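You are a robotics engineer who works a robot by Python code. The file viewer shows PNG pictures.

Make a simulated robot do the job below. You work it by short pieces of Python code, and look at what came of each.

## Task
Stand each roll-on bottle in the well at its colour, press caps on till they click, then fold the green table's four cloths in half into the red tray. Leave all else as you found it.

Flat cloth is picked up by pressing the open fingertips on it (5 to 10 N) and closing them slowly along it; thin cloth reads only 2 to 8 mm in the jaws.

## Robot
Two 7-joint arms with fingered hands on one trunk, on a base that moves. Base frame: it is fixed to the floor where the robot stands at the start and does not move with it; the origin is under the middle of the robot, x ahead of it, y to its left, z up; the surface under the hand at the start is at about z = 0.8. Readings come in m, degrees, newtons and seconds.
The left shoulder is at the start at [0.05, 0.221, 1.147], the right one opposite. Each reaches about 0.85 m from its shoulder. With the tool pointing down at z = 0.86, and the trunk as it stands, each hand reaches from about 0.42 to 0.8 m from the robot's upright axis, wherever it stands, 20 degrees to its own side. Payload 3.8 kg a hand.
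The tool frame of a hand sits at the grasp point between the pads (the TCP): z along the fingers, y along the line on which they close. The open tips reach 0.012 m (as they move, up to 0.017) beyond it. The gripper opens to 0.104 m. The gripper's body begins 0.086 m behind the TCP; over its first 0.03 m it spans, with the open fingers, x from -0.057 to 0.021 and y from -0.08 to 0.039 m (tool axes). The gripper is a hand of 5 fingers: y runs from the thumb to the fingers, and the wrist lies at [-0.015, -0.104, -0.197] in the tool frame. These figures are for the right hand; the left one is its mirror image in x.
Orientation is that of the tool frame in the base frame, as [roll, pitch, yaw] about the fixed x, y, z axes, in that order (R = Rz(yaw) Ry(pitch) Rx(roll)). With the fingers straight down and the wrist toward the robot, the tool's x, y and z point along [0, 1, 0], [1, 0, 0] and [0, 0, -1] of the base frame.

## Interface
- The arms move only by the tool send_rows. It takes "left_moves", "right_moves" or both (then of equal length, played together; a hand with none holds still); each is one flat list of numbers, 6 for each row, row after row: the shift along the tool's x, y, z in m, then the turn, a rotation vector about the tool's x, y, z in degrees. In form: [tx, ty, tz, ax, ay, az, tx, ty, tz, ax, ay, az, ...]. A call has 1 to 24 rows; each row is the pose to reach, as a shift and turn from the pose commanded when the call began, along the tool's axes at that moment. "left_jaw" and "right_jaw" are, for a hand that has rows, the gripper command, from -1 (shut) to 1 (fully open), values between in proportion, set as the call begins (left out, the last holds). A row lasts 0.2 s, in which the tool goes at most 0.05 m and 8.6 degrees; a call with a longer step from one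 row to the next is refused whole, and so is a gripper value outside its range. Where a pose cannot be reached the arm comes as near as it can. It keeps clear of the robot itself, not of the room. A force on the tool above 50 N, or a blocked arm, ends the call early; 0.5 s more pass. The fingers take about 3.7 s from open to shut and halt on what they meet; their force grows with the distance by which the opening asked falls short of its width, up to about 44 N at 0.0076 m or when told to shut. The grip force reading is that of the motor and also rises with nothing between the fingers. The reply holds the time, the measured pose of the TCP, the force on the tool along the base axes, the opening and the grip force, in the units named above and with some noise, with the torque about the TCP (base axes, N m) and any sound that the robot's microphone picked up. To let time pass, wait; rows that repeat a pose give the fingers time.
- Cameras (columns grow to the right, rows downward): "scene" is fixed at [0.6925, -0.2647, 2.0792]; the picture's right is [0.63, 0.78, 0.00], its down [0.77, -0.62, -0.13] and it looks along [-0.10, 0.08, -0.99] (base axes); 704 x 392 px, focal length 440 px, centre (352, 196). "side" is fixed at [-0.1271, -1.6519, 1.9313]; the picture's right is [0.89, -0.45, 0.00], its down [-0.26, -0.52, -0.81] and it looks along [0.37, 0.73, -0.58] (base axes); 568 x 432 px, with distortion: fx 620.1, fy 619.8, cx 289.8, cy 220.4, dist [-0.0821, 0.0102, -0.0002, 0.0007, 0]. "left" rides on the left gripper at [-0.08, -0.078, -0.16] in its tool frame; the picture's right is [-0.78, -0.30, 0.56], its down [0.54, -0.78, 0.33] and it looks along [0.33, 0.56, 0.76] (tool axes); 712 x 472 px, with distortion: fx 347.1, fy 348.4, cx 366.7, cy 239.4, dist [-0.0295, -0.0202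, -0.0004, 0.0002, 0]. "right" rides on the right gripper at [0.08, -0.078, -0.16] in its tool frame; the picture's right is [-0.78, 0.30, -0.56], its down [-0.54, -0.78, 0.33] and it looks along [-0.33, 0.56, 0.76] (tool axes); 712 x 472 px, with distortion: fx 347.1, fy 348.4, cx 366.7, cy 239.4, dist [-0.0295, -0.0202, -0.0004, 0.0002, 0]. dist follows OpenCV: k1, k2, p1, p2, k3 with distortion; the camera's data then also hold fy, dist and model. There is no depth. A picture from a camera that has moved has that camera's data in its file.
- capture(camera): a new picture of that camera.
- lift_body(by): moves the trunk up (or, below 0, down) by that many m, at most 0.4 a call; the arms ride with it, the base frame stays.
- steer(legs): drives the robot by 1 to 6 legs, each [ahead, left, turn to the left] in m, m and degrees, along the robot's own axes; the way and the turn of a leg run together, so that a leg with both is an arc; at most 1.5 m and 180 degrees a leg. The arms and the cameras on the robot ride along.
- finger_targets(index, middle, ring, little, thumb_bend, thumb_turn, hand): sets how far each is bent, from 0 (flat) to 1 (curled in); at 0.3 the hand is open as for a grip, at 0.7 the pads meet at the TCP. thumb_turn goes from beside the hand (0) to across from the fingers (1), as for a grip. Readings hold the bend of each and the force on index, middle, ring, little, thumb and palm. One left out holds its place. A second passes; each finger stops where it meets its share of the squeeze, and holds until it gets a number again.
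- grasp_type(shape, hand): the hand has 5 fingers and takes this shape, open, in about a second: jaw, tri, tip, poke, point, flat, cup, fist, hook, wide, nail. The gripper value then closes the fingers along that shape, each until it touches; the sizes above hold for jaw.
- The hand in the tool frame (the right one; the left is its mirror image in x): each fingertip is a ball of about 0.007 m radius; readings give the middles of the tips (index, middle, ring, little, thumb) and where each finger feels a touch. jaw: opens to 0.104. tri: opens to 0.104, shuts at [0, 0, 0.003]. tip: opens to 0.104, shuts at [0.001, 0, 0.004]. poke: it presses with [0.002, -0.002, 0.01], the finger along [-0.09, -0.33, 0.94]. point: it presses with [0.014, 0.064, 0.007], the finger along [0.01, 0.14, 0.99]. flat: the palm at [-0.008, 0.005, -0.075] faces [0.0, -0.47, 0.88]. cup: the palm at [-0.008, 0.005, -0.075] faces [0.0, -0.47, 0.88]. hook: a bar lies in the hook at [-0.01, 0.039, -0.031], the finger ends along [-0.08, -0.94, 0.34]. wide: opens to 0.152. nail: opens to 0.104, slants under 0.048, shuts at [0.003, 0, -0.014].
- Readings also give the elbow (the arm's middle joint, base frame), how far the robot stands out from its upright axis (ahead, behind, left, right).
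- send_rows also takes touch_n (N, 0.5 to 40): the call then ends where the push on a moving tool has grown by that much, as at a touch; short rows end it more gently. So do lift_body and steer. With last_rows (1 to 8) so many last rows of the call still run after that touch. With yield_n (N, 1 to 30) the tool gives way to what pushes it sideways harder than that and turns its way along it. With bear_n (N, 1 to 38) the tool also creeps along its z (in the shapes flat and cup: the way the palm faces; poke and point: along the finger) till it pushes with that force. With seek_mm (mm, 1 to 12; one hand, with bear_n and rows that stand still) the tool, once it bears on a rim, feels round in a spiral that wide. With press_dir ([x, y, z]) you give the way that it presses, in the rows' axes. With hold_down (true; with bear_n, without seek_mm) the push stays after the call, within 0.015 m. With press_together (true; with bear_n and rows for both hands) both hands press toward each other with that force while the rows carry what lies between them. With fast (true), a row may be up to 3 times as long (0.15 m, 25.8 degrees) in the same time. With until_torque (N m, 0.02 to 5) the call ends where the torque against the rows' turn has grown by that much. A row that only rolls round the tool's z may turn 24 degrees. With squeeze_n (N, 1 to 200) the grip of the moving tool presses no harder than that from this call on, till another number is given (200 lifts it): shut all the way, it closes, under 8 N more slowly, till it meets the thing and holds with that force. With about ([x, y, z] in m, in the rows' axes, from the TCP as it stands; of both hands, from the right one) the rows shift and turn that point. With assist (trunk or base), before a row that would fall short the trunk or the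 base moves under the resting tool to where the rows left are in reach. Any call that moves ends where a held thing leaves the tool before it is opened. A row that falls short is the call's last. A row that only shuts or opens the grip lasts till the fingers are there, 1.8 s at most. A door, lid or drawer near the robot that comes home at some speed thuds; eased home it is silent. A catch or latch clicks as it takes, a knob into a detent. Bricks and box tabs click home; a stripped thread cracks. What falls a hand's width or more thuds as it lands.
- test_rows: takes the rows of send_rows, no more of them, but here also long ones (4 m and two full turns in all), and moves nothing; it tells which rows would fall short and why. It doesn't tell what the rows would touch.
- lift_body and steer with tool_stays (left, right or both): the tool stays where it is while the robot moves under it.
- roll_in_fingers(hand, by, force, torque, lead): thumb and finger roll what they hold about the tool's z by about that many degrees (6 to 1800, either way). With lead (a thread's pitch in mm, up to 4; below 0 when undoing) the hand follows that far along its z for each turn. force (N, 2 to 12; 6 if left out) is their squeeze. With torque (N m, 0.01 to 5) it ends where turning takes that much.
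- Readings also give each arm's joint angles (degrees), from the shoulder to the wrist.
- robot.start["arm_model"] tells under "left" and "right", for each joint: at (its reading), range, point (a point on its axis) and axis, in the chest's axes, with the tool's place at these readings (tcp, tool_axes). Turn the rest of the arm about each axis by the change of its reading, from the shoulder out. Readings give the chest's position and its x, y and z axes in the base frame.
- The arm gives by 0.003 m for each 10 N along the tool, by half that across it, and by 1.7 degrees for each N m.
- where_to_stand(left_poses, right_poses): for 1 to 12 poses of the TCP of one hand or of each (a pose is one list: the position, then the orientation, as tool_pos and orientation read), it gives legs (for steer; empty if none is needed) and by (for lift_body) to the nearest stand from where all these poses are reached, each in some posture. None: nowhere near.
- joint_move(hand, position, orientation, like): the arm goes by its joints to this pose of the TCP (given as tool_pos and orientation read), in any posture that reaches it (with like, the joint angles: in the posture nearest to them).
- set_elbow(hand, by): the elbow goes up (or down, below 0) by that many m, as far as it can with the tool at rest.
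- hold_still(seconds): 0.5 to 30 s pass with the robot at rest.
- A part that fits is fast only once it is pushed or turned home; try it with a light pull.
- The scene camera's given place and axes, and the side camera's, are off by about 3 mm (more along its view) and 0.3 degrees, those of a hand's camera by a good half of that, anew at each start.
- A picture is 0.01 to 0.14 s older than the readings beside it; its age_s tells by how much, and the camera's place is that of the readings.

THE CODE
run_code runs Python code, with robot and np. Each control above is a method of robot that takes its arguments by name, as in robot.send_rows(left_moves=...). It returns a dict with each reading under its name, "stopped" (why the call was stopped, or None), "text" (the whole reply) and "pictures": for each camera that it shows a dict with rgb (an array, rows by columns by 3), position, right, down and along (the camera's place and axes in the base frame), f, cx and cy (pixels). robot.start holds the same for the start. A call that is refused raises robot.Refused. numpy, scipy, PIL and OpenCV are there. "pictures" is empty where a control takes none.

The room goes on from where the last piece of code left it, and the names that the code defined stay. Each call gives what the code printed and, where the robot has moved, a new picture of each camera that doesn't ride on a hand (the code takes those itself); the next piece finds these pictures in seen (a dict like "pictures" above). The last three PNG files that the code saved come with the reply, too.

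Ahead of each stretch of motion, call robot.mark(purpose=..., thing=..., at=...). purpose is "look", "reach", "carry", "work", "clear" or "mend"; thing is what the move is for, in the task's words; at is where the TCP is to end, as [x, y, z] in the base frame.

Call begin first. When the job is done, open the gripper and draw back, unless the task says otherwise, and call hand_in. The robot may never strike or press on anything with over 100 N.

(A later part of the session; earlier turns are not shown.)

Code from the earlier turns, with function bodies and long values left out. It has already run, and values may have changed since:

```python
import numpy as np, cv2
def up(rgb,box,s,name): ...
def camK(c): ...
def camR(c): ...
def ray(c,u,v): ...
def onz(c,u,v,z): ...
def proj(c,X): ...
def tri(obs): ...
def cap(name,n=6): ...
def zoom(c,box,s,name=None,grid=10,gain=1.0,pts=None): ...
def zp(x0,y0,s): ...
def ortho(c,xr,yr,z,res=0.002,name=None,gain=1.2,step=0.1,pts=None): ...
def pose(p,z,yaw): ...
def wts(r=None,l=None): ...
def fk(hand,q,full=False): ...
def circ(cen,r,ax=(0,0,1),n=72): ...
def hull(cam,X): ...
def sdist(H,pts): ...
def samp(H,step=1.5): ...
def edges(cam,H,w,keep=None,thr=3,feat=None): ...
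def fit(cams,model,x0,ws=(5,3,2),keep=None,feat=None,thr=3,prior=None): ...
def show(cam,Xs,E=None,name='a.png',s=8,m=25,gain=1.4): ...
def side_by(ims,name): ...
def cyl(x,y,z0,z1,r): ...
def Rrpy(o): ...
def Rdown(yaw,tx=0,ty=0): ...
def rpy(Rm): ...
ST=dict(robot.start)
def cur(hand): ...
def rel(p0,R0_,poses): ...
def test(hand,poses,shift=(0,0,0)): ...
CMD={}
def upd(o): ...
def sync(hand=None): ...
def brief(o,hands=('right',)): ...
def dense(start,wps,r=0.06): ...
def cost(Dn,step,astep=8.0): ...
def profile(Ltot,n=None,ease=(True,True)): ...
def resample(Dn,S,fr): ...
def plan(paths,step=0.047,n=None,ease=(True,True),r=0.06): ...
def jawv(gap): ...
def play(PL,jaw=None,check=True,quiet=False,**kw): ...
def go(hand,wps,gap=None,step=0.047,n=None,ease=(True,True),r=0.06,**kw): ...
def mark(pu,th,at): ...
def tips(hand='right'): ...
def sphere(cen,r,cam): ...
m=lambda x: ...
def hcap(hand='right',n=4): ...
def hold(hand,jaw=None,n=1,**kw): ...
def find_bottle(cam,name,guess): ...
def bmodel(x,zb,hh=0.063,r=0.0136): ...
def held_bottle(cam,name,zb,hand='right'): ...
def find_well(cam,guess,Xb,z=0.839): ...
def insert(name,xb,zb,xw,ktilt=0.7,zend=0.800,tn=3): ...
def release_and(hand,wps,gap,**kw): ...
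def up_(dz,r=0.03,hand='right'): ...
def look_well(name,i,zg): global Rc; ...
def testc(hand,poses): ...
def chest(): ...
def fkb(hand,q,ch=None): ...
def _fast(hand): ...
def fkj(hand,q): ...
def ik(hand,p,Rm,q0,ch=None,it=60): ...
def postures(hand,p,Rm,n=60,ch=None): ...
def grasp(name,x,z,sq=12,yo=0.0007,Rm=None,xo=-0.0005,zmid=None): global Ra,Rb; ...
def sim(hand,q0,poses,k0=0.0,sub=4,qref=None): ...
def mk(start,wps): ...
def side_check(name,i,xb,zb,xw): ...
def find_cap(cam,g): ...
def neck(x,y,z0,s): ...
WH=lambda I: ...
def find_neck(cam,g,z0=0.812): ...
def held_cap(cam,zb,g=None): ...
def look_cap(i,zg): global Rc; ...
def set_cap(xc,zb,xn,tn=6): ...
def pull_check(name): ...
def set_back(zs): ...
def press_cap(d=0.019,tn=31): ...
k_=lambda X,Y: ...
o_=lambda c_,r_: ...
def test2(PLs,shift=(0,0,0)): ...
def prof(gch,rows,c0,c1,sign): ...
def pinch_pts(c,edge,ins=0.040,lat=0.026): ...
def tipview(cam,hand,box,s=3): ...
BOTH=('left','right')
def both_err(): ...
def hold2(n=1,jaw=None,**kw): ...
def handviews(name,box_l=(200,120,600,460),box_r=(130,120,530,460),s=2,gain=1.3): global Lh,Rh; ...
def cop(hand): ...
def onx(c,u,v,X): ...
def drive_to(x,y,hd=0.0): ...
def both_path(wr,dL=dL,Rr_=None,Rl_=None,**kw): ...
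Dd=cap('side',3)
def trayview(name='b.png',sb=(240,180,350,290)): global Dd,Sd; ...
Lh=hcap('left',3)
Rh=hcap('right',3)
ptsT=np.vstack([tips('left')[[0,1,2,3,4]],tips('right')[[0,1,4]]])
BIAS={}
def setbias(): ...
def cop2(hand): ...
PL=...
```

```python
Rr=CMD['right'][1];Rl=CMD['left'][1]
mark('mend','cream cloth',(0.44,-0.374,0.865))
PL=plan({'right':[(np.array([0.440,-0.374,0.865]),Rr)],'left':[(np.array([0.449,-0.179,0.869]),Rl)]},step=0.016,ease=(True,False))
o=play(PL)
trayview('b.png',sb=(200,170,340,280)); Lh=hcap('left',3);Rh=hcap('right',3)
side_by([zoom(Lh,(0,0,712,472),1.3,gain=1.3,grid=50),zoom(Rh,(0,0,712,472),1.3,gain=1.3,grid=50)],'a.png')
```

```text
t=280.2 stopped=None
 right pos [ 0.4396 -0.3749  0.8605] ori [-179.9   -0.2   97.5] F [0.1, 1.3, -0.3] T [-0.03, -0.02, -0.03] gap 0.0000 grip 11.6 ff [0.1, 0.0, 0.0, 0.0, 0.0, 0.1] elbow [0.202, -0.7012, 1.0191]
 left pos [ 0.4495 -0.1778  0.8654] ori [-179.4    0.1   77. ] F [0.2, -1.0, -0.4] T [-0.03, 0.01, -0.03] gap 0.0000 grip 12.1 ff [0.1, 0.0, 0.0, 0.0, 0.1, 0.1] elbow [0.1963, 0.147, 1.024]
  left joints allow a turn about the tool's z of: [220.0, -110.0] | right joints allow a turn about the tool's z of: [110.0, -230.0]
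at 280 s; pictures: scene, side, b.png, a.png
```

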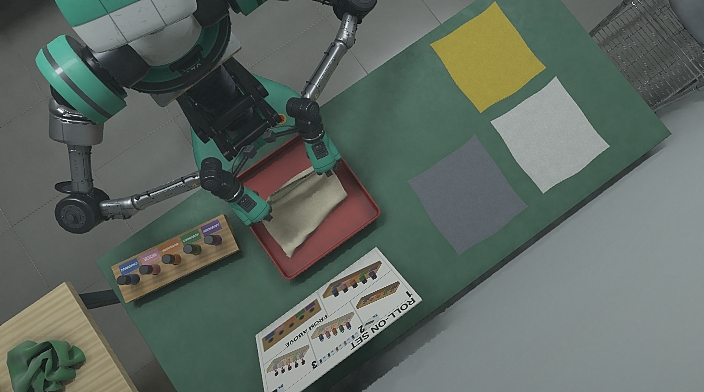

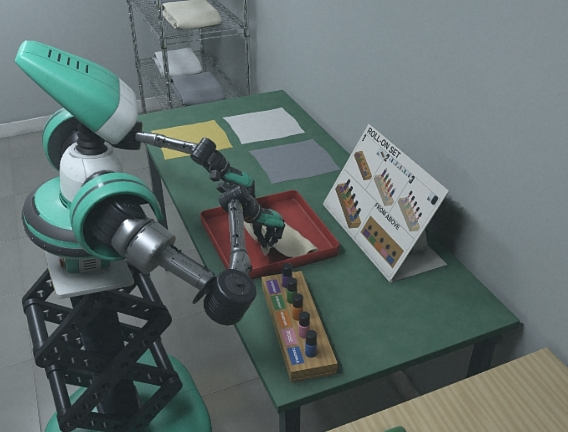

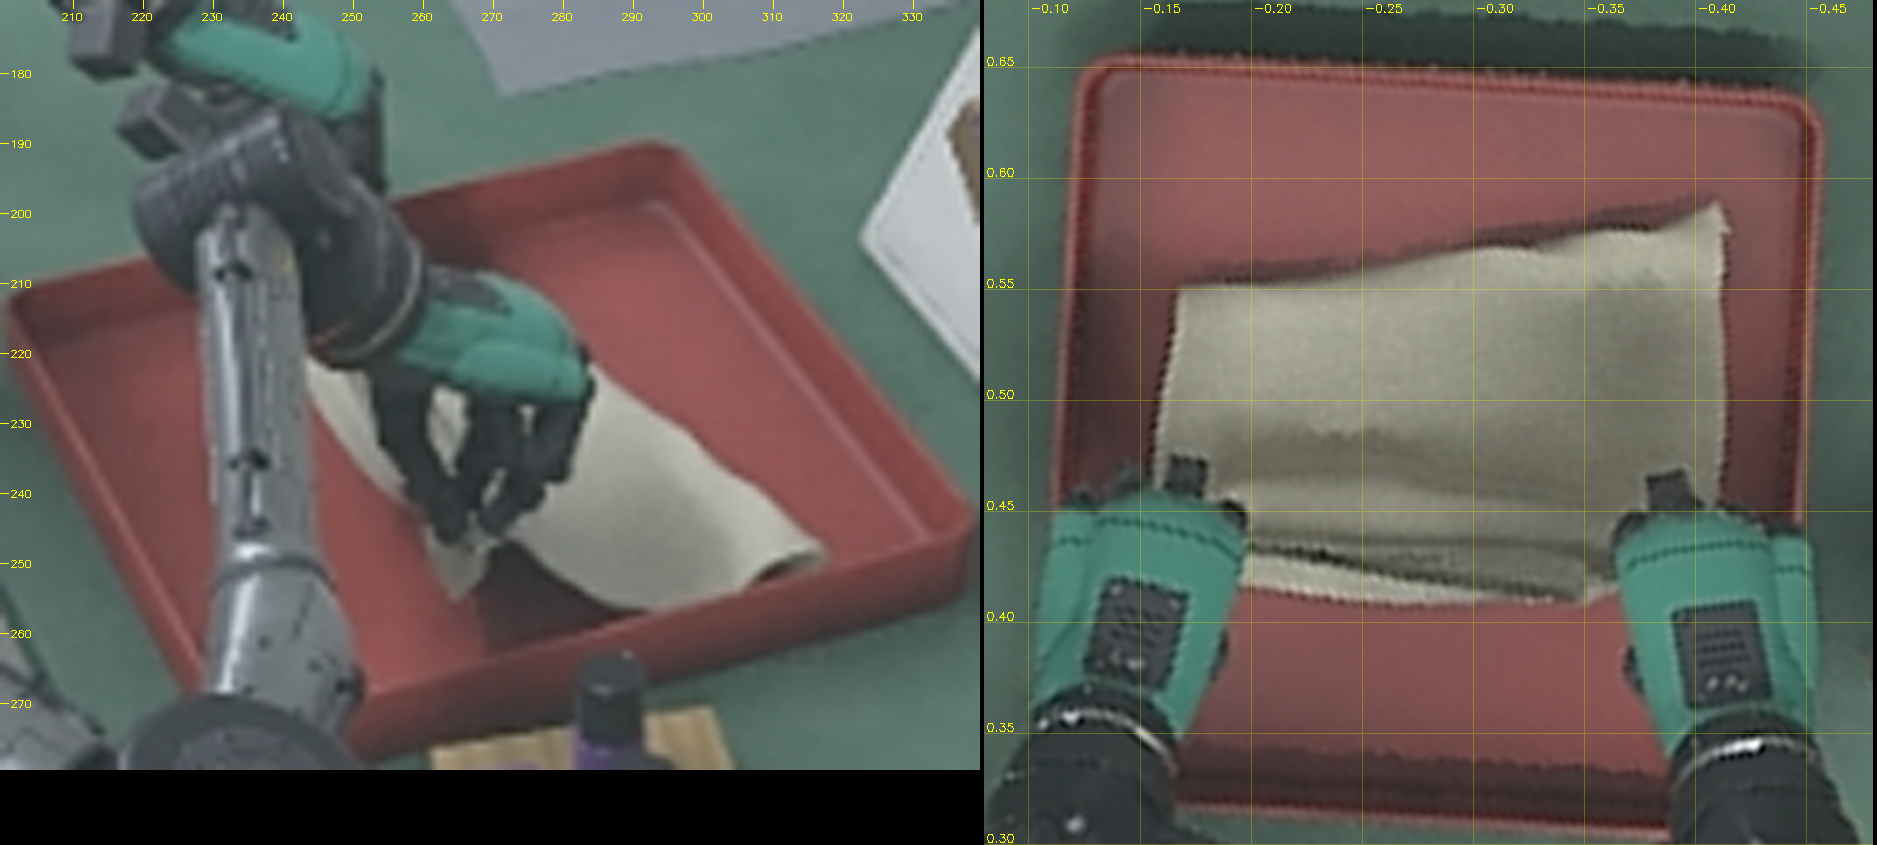

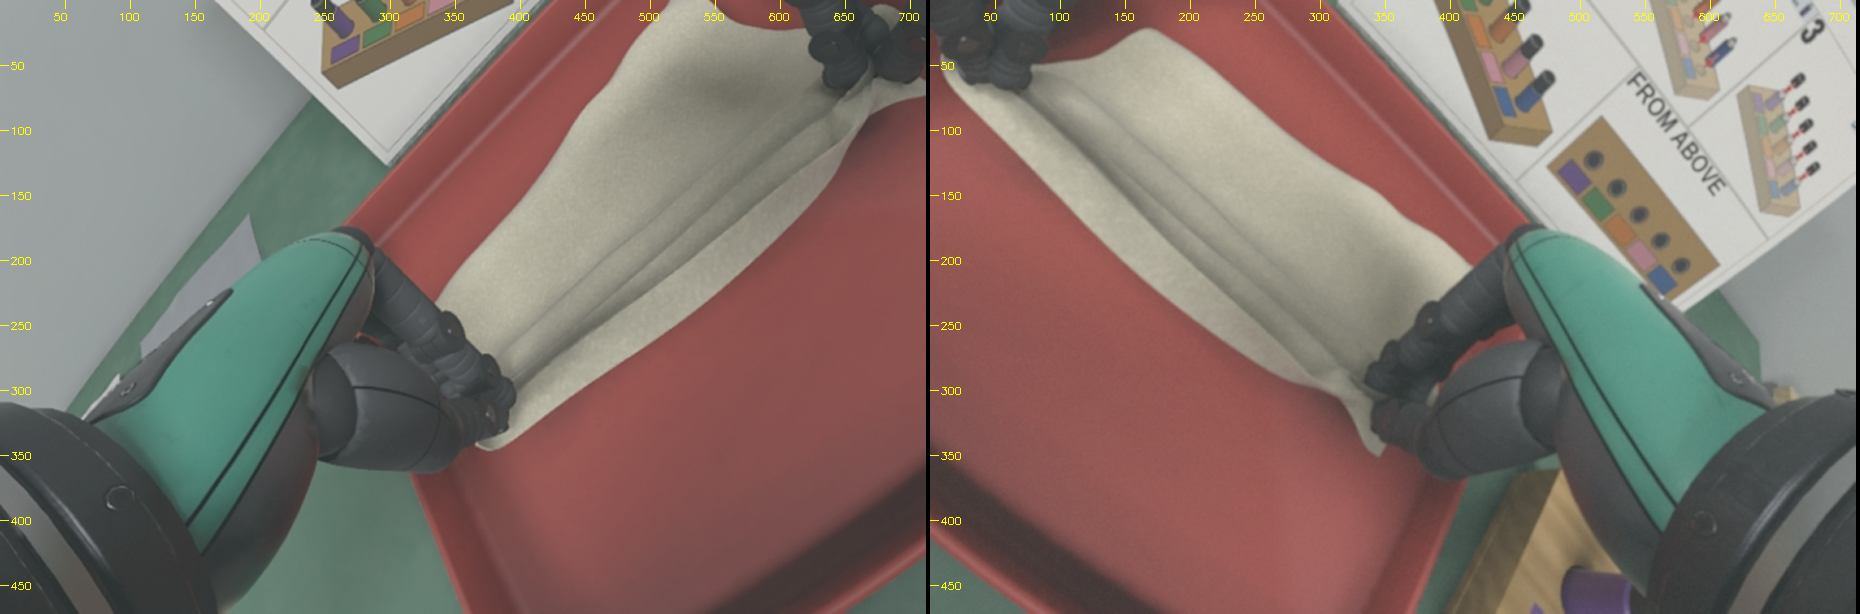

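```python
dL=np.array([0.009,0.195,0.004])
mark('mend','cream cloth',(0.352,-0.373,1.03))
PL=both_path([(0.43,-0.374,0.99),(0.352,-0.373,1.03)],dL,step=0.028,ease=(False,True))
print(len(PL['right']))
o=play(PL)
trayview('b.png',sb=(190,150,330,280)); Lh=hcap('left',1);Rh=hcap('right',1)
side_by([zoom(Lh,(0,0,712,472),1.3,gain=1.3,grid=50),zoom(Rh,(0,0,712,472),1.3,gain=1.3,grid=50)],'a.png')
```

```text
9
t=282.6 stopped=None
 right pos [ 0.3529 -0.3729  1.0256] ori [180.   -0.2  97.3] F [0.0, 1.1, -0.4] T [-0.02, -0.02, -0.04] gap 0.0000 grip 12.0 ff [0.0, 0.0, 0.1, 0.0, 0.1, 0.0] elbow [0.235, -0.7049, 1.095]
 left pos [ 0.3612 -0.177   1.0298] ori [-179.4    0.2   77.1] F [0.4, -0.6, 0.0] T [-0.02, 0.07, -0.03] gap 0.0000 grip 12.6 ff [0.1, 0.0, 0.0, 0.1, 0.1, 0.1] elbow [0.219, 0.1529, 1.0821]
  left joints allow a turn about the tool's z of: [230.0, -140.0] | right joints allow a turn about the tool's z of: [130.0, -240.0]
at 284 s; pictures: scene, side, b.png, a.png
```

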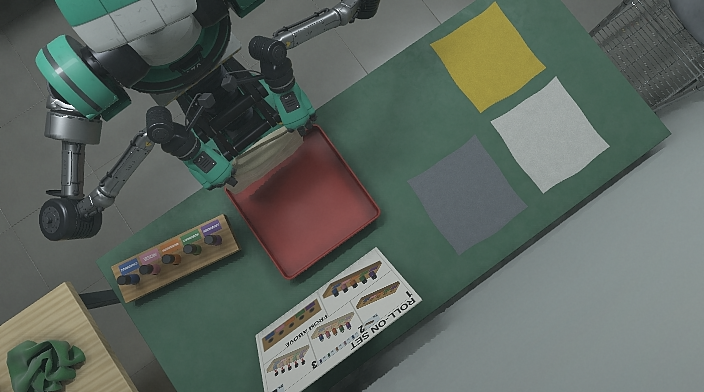

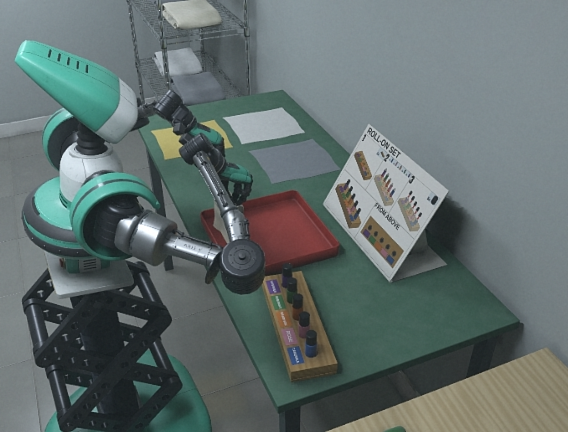

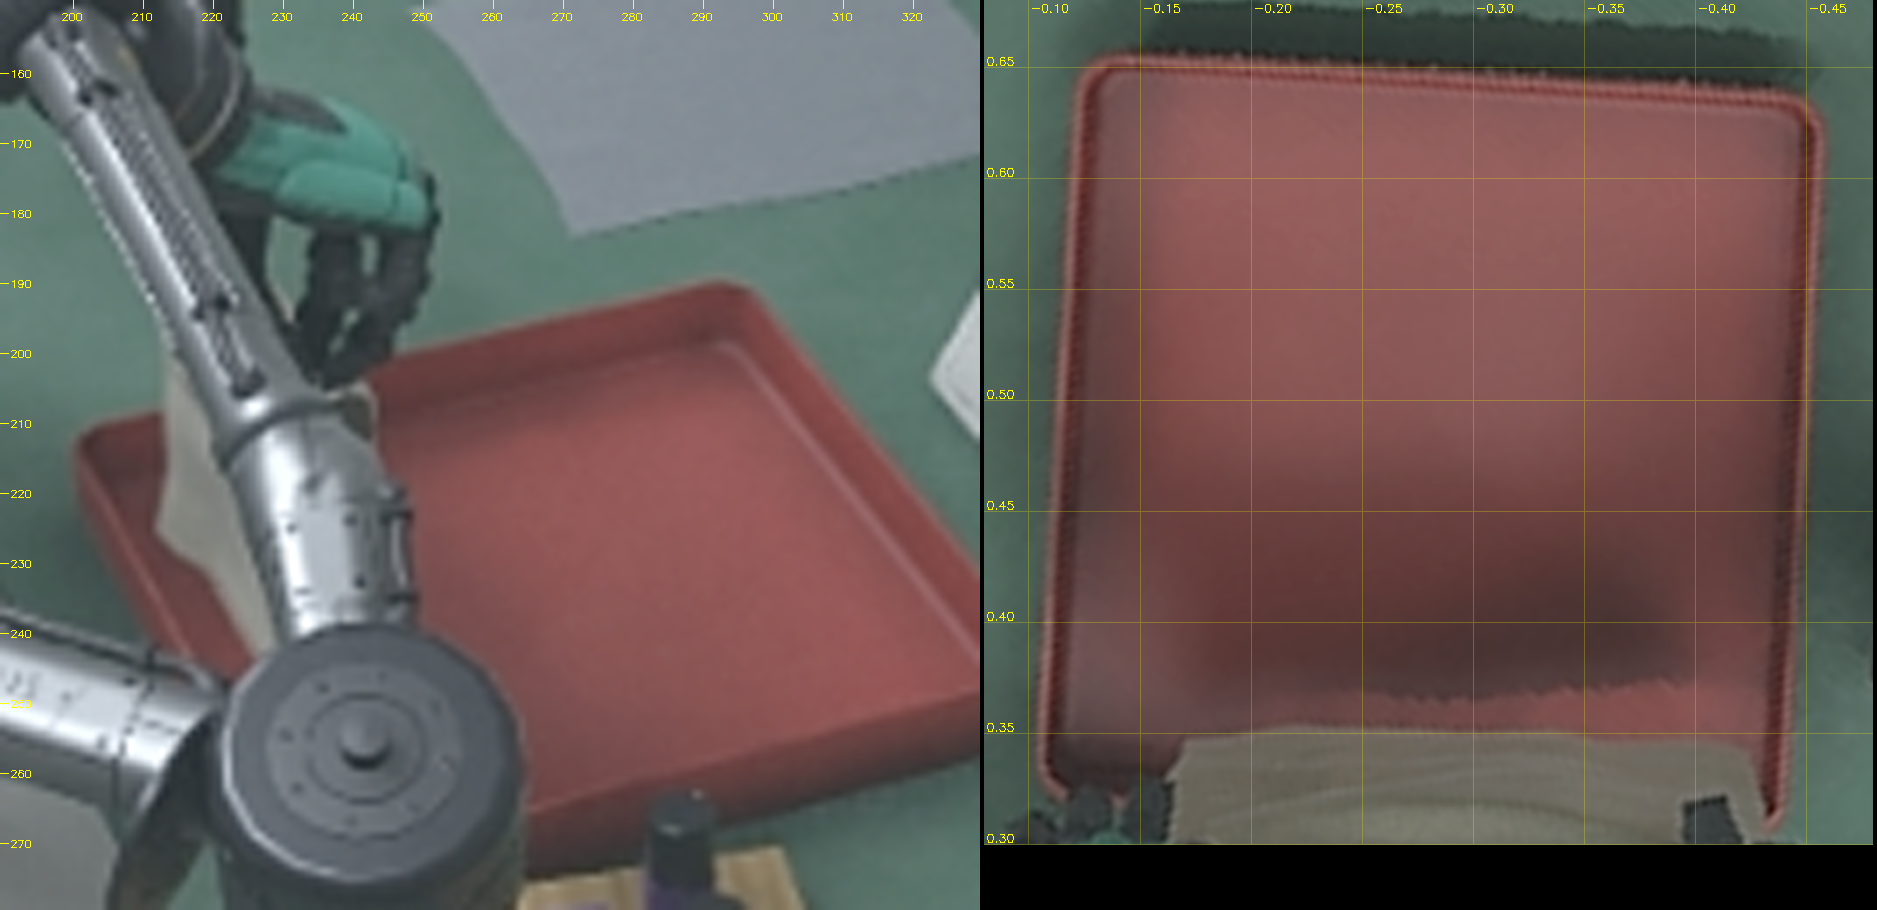

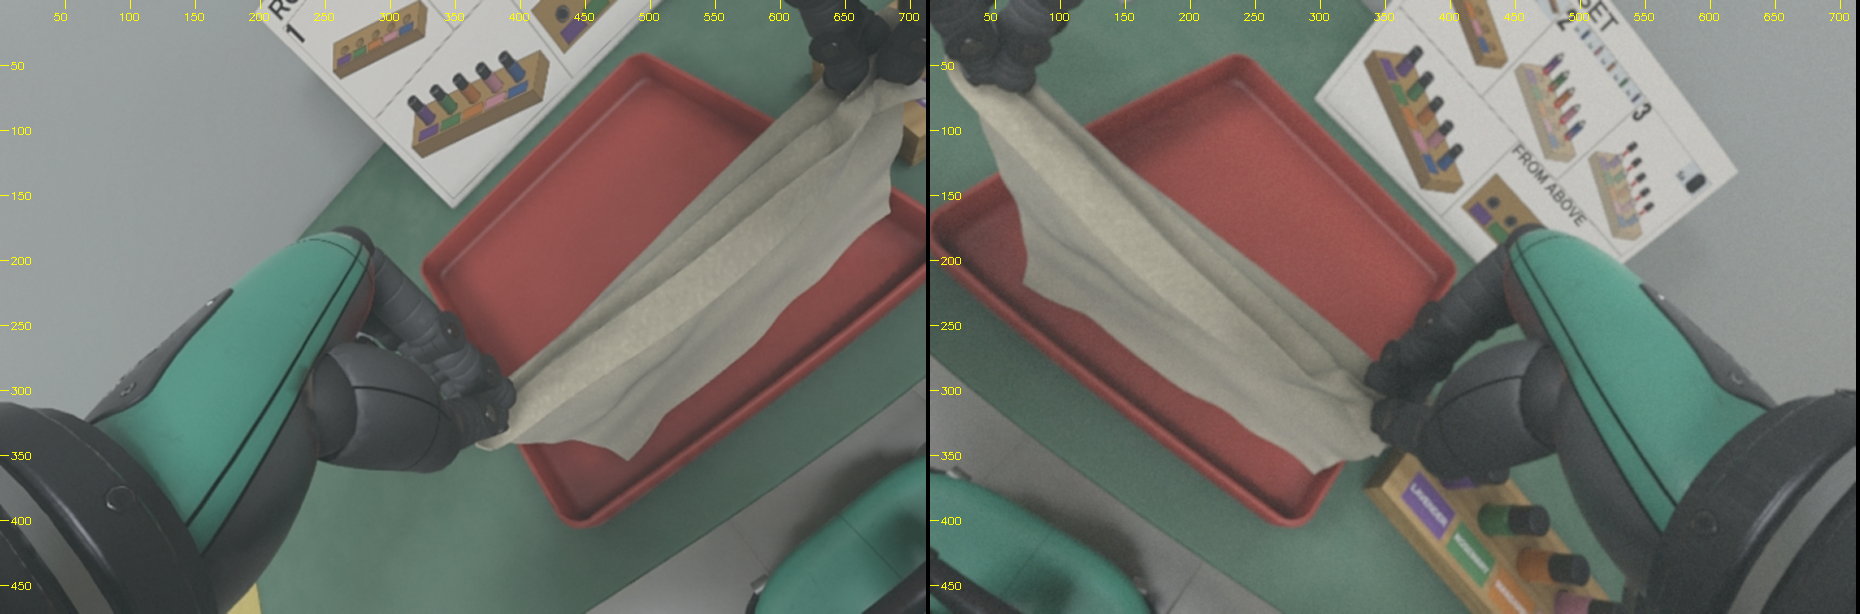

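```python
print(tri([(Lh,684,162),(Rh,296,364)]))
print(tri([(Lh,482.5,353.5),(Rh,71,219)]))
print(tri([(Lh,482.5,353.5),(Dd,212,224.5)]))
print(tri([(Rh,71,219),(Dd,212,224.5)]))
```

```text
(array([ 0.3601, -0.4271,  0.8207]), [1.6, 1.6])
(array([ 0.3622, -0.1598,  0.7681]), [1.4, 1.4])
(array([ 0.3513, -0.1693,  0.8204]), [0.8, 0.8])
(array([ 0.3467, -0.1811,  0.8291]), [0.0, 0.0])
at 284 s; pictures: none, as the robot has not moved
```

```python
import time
time.sleep(1.0)
Lh=hcap('left',1);Rh=hcap('right',1);Dd=cap('side',2);Sd=cap('scene',2)
side_by([zoom(Lh,(420,120,712,400),3,gain=1.3,grid=20),zoom(Rh,(30,120,350,400),3,gain=1.3,grid=20)],'a.png')
side_by([zoom(Dd,(195,170,265,250),10,gain=1.3),zoom(Sd,(215,115,325,205),9,gain=1.3)],'b.png')
```

```text
at 284 s; pictures: a.png, b.png
```

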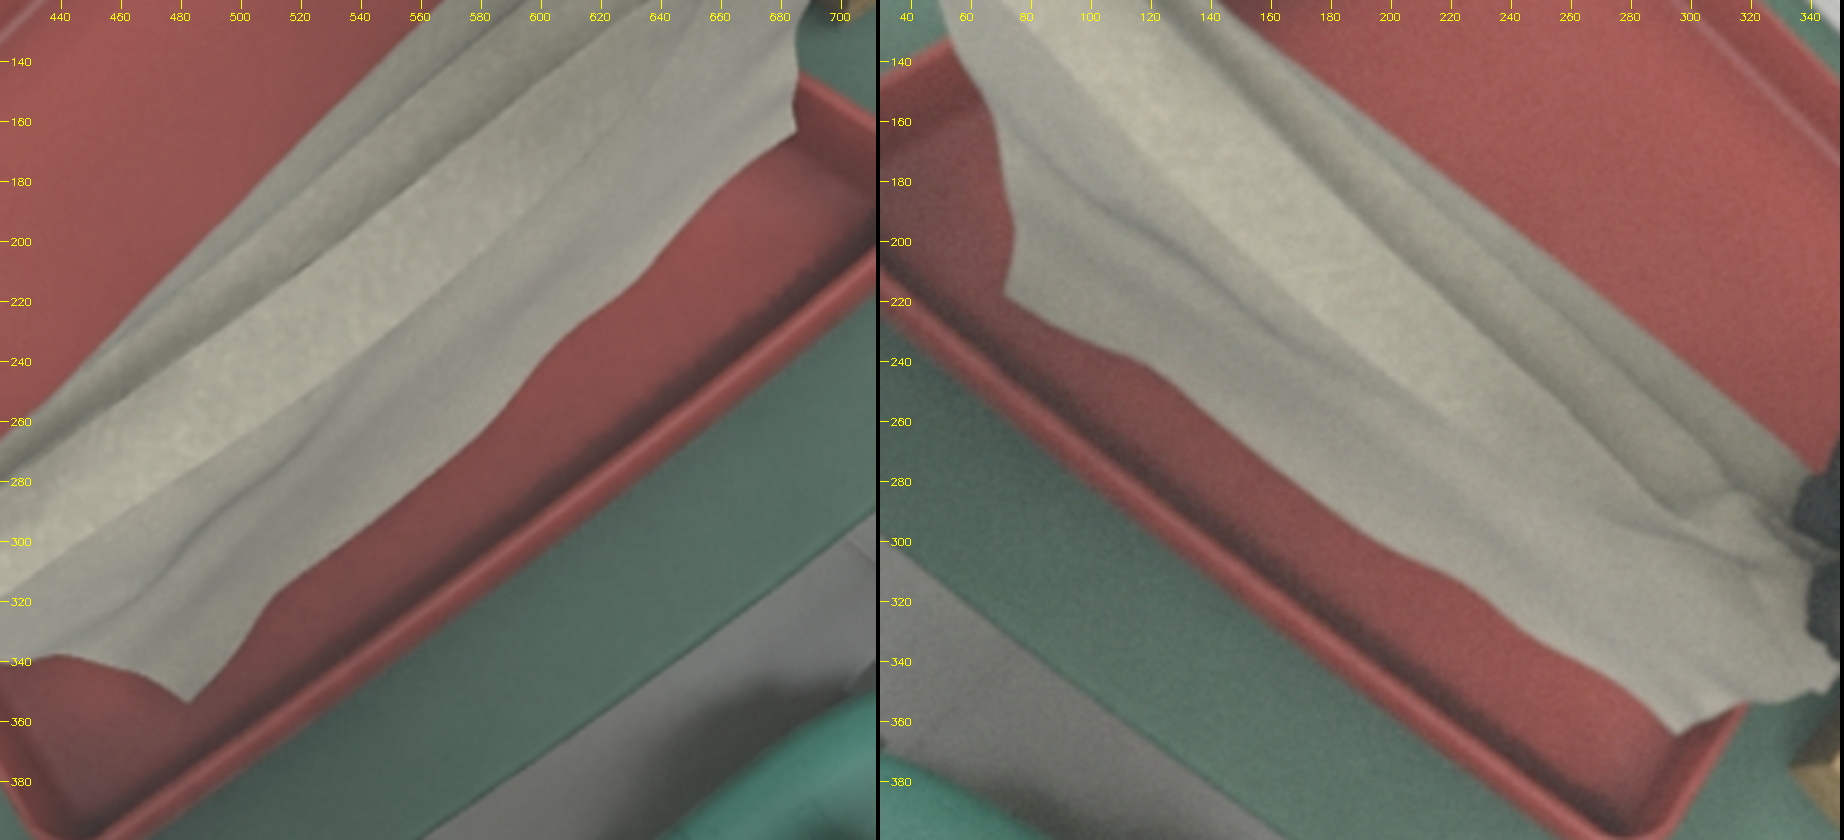

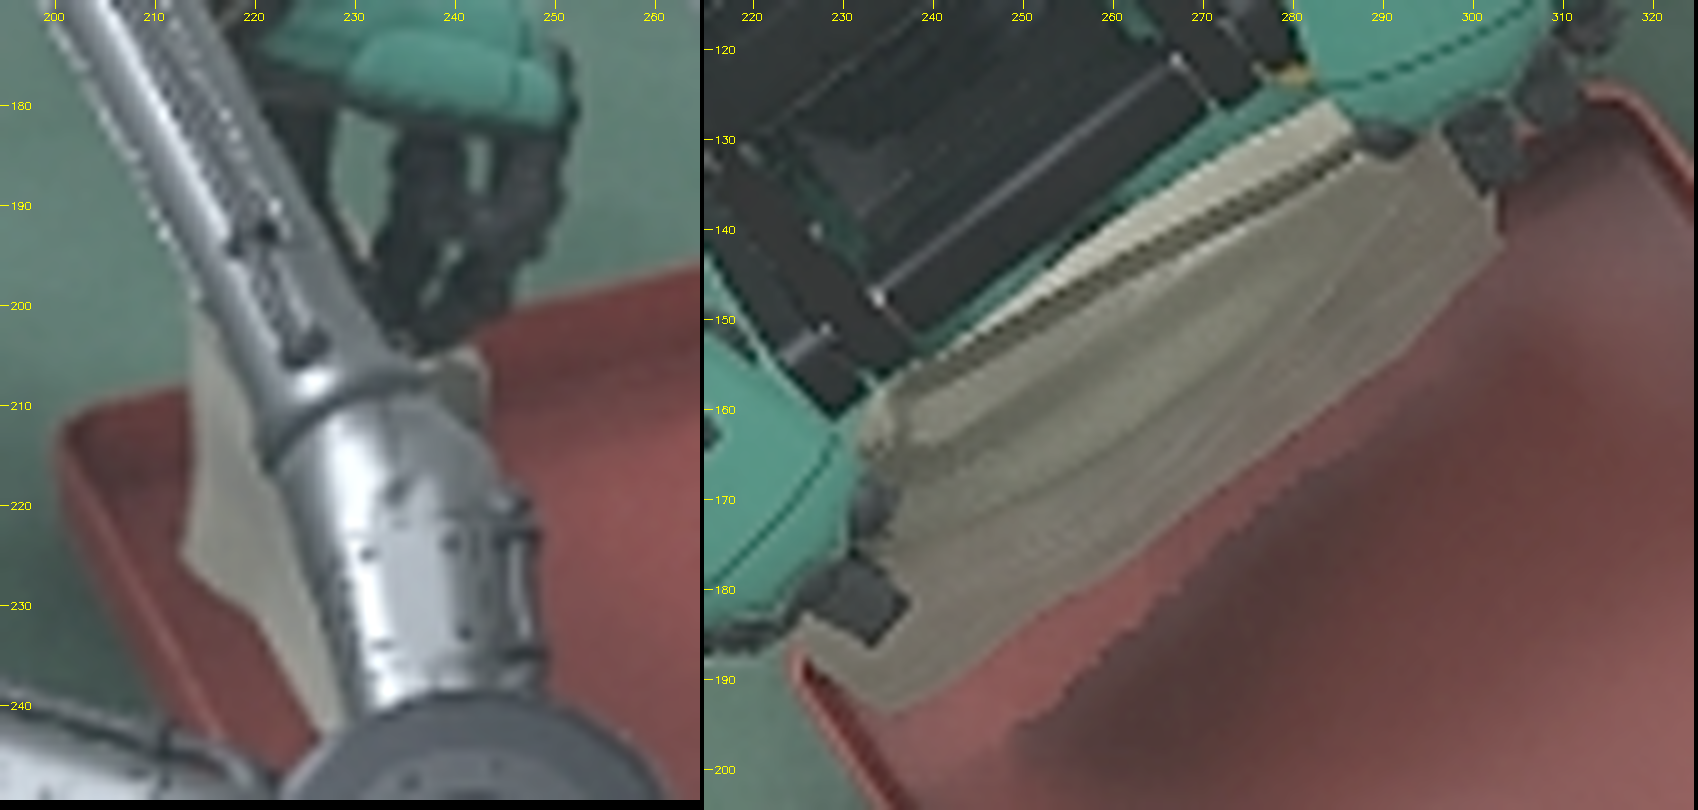

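```python
print(tri([(Lh,685,163.5),(Rh,295.5,364.5),(Sd,235,194)]))
print(tri([(Lh,685,163.5),(Sd,235,194)]),tri([(Rh,295.5,364.5),(Sd,235,194)]))
print(tri([(Lh,482.7,353.7),(Rh,71.3,218),(Dd,212.5,225),(Sd,303.5,141.5)]))
print(tri([(Lh,482.7,353.7),(Sd,303.5,141.5)]),tri([(Rh,71.3,218),(Sd,303.5,141.5)]),tri([(Dd,212.5,225),(Sd,303.5,141.5)]))
print(tri([(Lh,511,318),(Rh,120,242),(Dd,219.5,230.5)]))
for z in (0.805,0.82,0.835): print(z,onz(Lh,482.7,353.7,z),onz(Rh,71.3,218,z),onz(Dd,212.5,225,z),onz(Sd,303.5,141.5,z),'|',onz(Lh,685,163.5,z),onz(Rh,295.5,364.5,z),onz(Sd,235,194,z))
```

```text
(array([ 0.3535, -0.4178,  0.8414]), [2.3, 2.2, 0.5])
(array([ 0.3541, -0.4165,  0.8427]), [1.2, 1.2]) (array([ 0.3526, -0.4186,  0.8418]), [1.0, 1.0])
(array([ 0.3505, -0.1721,  0.8196]), [3.0, 4.8, 0.7, 2.3])
(array([ 0.3506, -0.1706,  0.8258]), [0.2, 0.2]) (array([ 0.3494, -0.1728,  0.8152]), [3.2, 3.2]) (array([ 0.3502, -0.171 ,  0.8199]), [1.2, 1.2])
(array([ 0.3573, -0.218 ,  0.8265]), [3.4, 3.9, 1.0])
0.805 [ 0.3552 -0.1666  0.805 ] [ 0.3531 -0.1721  0.805 ] [ 0.3575 -0.1521  0.805 ] [ 0.345  -0.1692  0.805 ] | [ 0.364  -0.4346  0.805 ] [ 0.3617 -0.4319  0.805 ] [ 0.343  -0.4222  0.805 ]
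0.82 [ 0.3519 -0.1694  0.82  ] [ 0.3496 -0.1774  0.82  ] [ 0.351  -0.1721  0.82  ] [ 0.349  -0.1704  0.82  ] | [ 0.3603 -0.427   0.82  ] [ 0.3579 -0.4269  0.82  ] [ 0.3471 -0.4203  0.82  ]
0.835 [ 0.3485 -0.1722  0.835 ] [ 0.3461 -0.1826  0.835 ] [ 0.3446 -0.192   0.835 ] [ 0.3531 -0.1715  0.835 ] | [ 0.3567 -0.4193  0.835 ] [ 0.3541 -0.4219  0.835 ] [ 0.3512 -0.4185  0.835 ]
at 284 s; pictures: none, as the robot has not moved
```

```python
Rr=CMD['right'][1];Rl=CMD['left'][1]
mark('work','cream cloth',(0.425,-0.376,0.830))
wr=[((0.351,-0.373,1.003),0.01),((0.375,-0.374,0.980),0.01),((0.482,-0.378,0.874),0.012),((0.455,-0.377,0.858),0.012),((0.425,-0.376,0.830),0)]
dl=[(0.008,0.195,0.0205),(0.008,0.195,0.0205),(0.008,0.195,0.0205),(0.000,0.195,0.016),(-0.007,0.195,0.005)]
PL=plan({'right':[(np.array(p),Rr,r) for p,r in wr],'left':[(np.array(p)+d,Rl,r) for (p,r),d in zip(wr,dl)]},step=0.015)
print(len(PL['right'])); 
for a,b in zip(PL['right'],PL['left']): print(np.round(a[0],3),np.round(b[0]-a[0],3))
```

```text
21
[ 0.352 -0.373  1.022] [0.009 0.195 0.004]
[ 0.352 -0.373  1.008] [0.017 0.195 0.006]
[ 0.358 -0.373  0.996] [0.021 0.194 0.008]
[ 0.368 -0.374  0.986] [0.021 0.194 0.008]
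[ 0.379 -0.374  0.976] [0.021 0.195 0.008]
[ 0.389 -0.375  0.967] [0.021 0.195 0.008]
[ 0.399 -0.375  0.957] [0.021 0.195 0.008]
[ 0.409 -0.375  0.947] [0.021 0.195 0.007]
[ 0.419 -0.376  0.937] [0.021 0.194 0.007]
[ 0.429 -0.376  0.927] [0.022 0.194 0.007]
[ 0.439 -0.376  0.917] [0.022 0.194 0.007]
[ 0.449 -0.377  0.907] [0.022 0.194 0.007]
[ 0.459 -0.377  0.897] [0.022 0.194 0.006]
[ 0.469 -0.378  0.887] [0.015 0.195 0.004]
[ 0.477 -0.378  0.876] [-0.006  0.195  0.007]
[ 0.469 -0.378  0.866] [-0.01   0.195  0.01 ]
[ 0.457 -0.377  0.859] [-0.009  0.195  0.008]
[ 0.446 -0.377  0.85 ] [-0.008  0.195  0.007]
[ 0.436 -0.376  0.84 ] [-0.007  0.195  0.006]
[ 0.429 -0.376  0.833] [-0.007  0.195  0.005]
[ 0.425 -0.376  0.83 ] [-0.007  0.195  0.005]
at 284 s; pictures: none, as the robot has not moved
```

```python
def plan2(paths,step=0.047,n=None,ease=(True,True),r=0.06):
    Dn={h_:dense(CMD[h_],w,r) for h_,w in paths.items()}
    assert len(set(len(v) for v in Dn.values()))==1
    S=np.cumsum(np.max([np.diff(np.r_[0,cost(Dn[h_],step)]) for h_ in Dn],axis=0))
    fr=profile(S[-1],n,ease)
    return {h_:resample(Dn[h_],S,fr) for h_ in Dn}
PL=plan2({'right':[(np.array(p),Rr,r) for p,r in wr],'left':[(np.array(p)+d,Rl,r) for (p,r),d in zip(wr,dl)]},step=0.015)
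for a,b in zip(PL['right'],PL['left']): print(np.round(a[0],3),np.round(b[0]-a[0],3))
ok=all(abs((b[0]-a[0])[0])<0.012 for a,b in zip(PL['right'],PL['left']))
if ok:
    o=play(PL)
    trayview('b.png',sb=(200,170,340,280)); Lh=hcap('left',3);Rh=hcap('right',3)
    side_by([zoom(Lh,(0,0,712,472),1.3,gain=1.3,grid=50),zoom(Rh,(0,0,712,472),1.3,gain=1.3,grid=50)],'a.png')
```

```text
[ 0.352 -0.373  1.022] [0.009 0.195 0.011]
[ 0.352 -0.373  1.008] [0.009 0.195 0.02 ]
[ 0.359 -0.373  0.995] [0.008 0.195 0.021]
[ 0.369 -0.374  0.985] [0.008 0.195 0.02 ]
[ 0.38  -0.374  0.975] [0.008 0.195 0.021]
[ 0.39  -0.375  0.965] [0.008 0.195 0.02 ]
[ 0.4   -0.375  0.955] [0.008 0.195 0.021]
[ 0.411 -0.375  0.945] [0.008 0.195 0.02 ]
[ 0.421 -0.376  0.935] [0.008 0.195 0.021]
[ 0.431 -0.376  0.924] [0.008 0.195 0.02 ]
[ 0.441 -0.376  0.914] [0.008 0.195 0.021]
[ 0.452 -0.377  0.904] [0.008 0.195 0.02 ]
[ 0.462 -0.377  0.894] [0.008 0.195 0.02 ]
[ 0.472 -0.378  0.884] [0.008 0.195 0.02 ]
[ 0.476 -0.378  0.871] [0.008 0.195 0.021]
[ 0.468 -0.377  0.866] [0.004 0.195 0.018]
[ 0.459 -0.377  0.86 ] [0.    0.195 0.016]
[ 0.448 -0.377  0.851] [0.    0.195 0.016]
[ 0.44  -0.377  0.844] [-0.002  0.195  0.012]
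[ 0.433 -0.376  0.837] [-0.004  0.195  0.009]
[ 0.428 -0.376  0.832] [-0.006  0.195  0.006]
[ 0.425 -0.376  0.83 ] [-0.007  0.195  0.005]
t=288.6 stopped=None
 right pos [ 0.4249 -0.3773  0.8254] ori [-179.9   -0.3   97.5] F [0.0, 1.5, -0.2] T [-0.06, -0.02, -0.04] gap 0.0000 grip 12.3 ff [0.0, 0.0, 0.0, 0.1, 0.1, 0.0] elbow [0.1959, -0.7099, 1.0249]
 left pos [ 0.4187 -0.1796  0.8309] ori [-179.4    0.1   77.1] F [0.6, -0.9, 0.1] T [-0.04, 0.07, -0.03] gap 0.0000 grip 11.9 ff [0.0, 0.1, 0.0, 0.0, 0.0, 0.0] elbow [0.177, 0.153, 1.0129]
  left joints allow a turn about the tool's z of: [220.0, -50.0] | right joints allow a turn about the tool's z of: [100.0, -230.0]
at 289 s; pictures: scene, side, b.png, a.png
```

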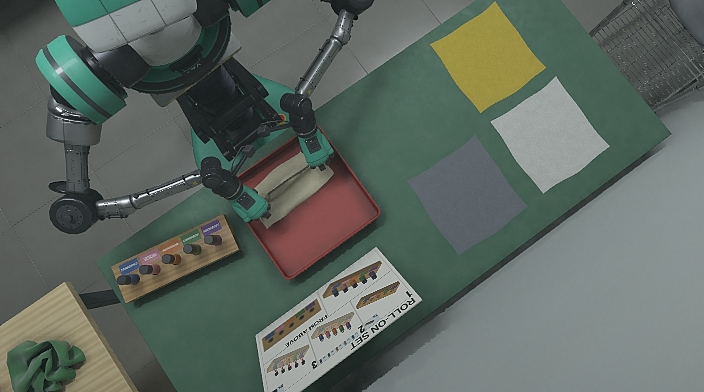

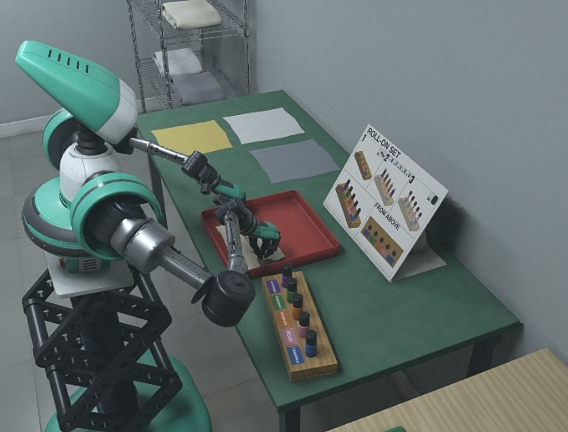

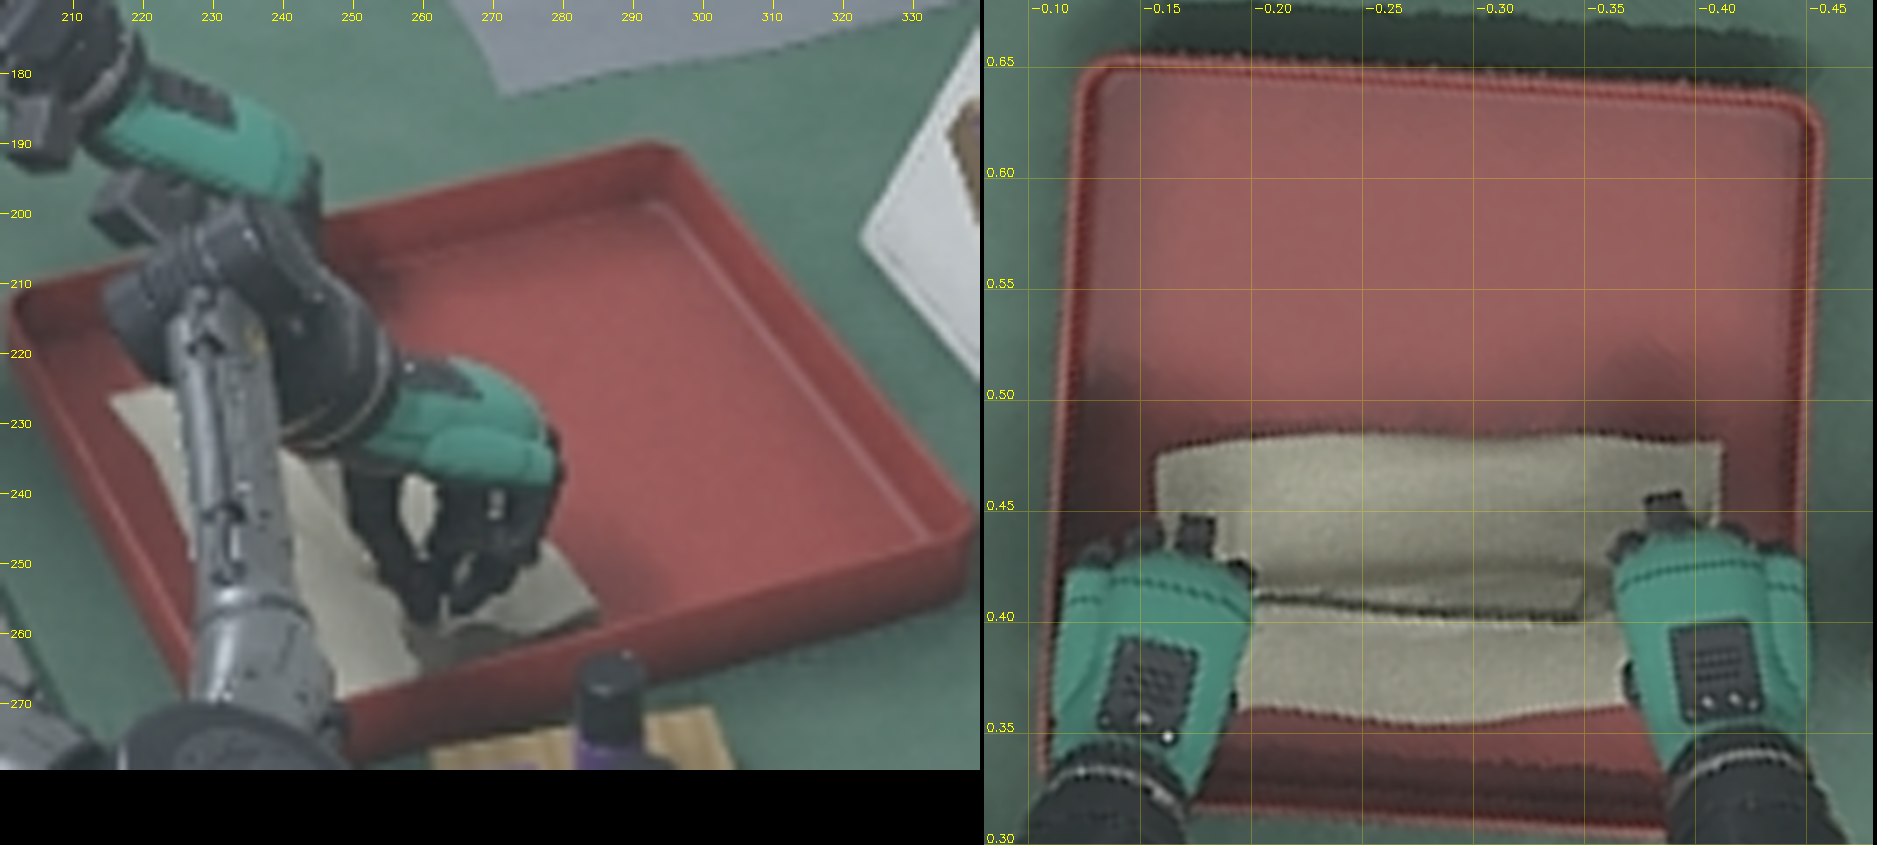

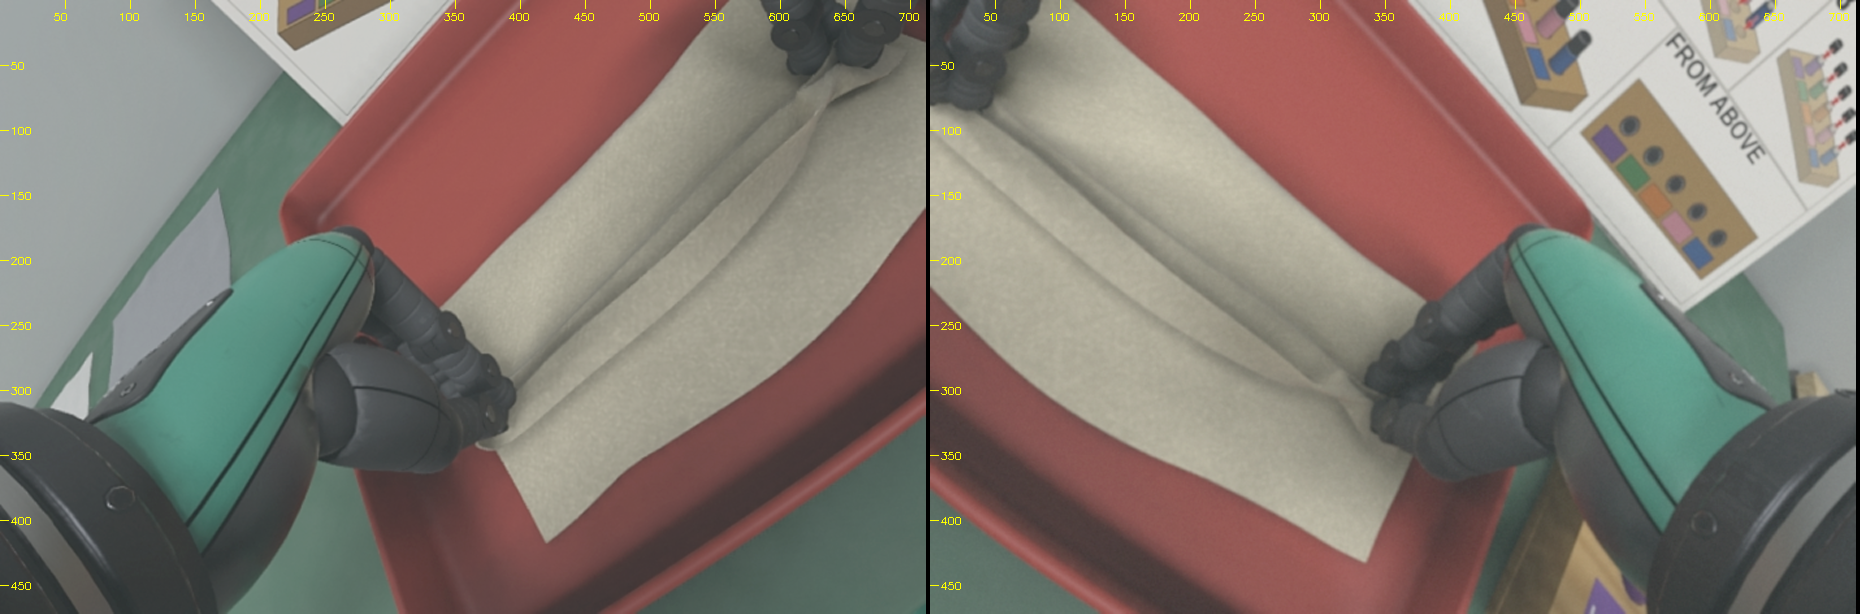

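```python
mark('work','cream cloth',(0.400,-0.377,0.824))
PL=plan2({'right':[(CMD['right'][0]+[-0.025,0.0,-0.004],Rr)],'left':[(CMD['left'][0]+[-0.022,0.003,-0.005],Rl)]},n=8)
o=play(PL,jaw={h_:jawv(0.046) for h_ in BOTH})
trayview('b.png',sb=(200,170,340,280)); Lh=hcap('left',3);Rh=hcap('right',3)
side_by([zoom(Lh,(0,0,712,472),1.3,gain=1.3,grid=50),zoom(Rh,(0,0,712,472),1.3,gain=1.3,grid=50)],'a.png')
```

```text
t=290.6 stopped=None
 right pos [ 0.3999 -0.3772  0.822 ] ori [-179.9   -0.3   97.5] F [-0.1, 0.6, -0.2] T [-0.07, -0.04, -0.04] gap 0.0465 grip 0.0 ff [0.0, 0.0, 0.1, 0.0, 0.0, 0.1] elbow [0.1869, -0.7161, 1.0228]
 left pos [ 0.3962 -0.1768  0.826 ] ori [-179.4    0.    77.1] F [0.4, 0.2, 0.0] T [-0.03, 0.02, -0.03] gap 0.0457 grip 0.0 ff [0.1, 0.0, 0.0, 0.0, 0.0, 0.1] elbow [0.167, 0.163, 1.017]
  left joints allow a turn about the tool's z of: [230.0, -50.0] | right joints allow a turn about the tool's z of: [100.0, -230.0]
at 291 s; pictures: scene, side, b.png, a.png
```

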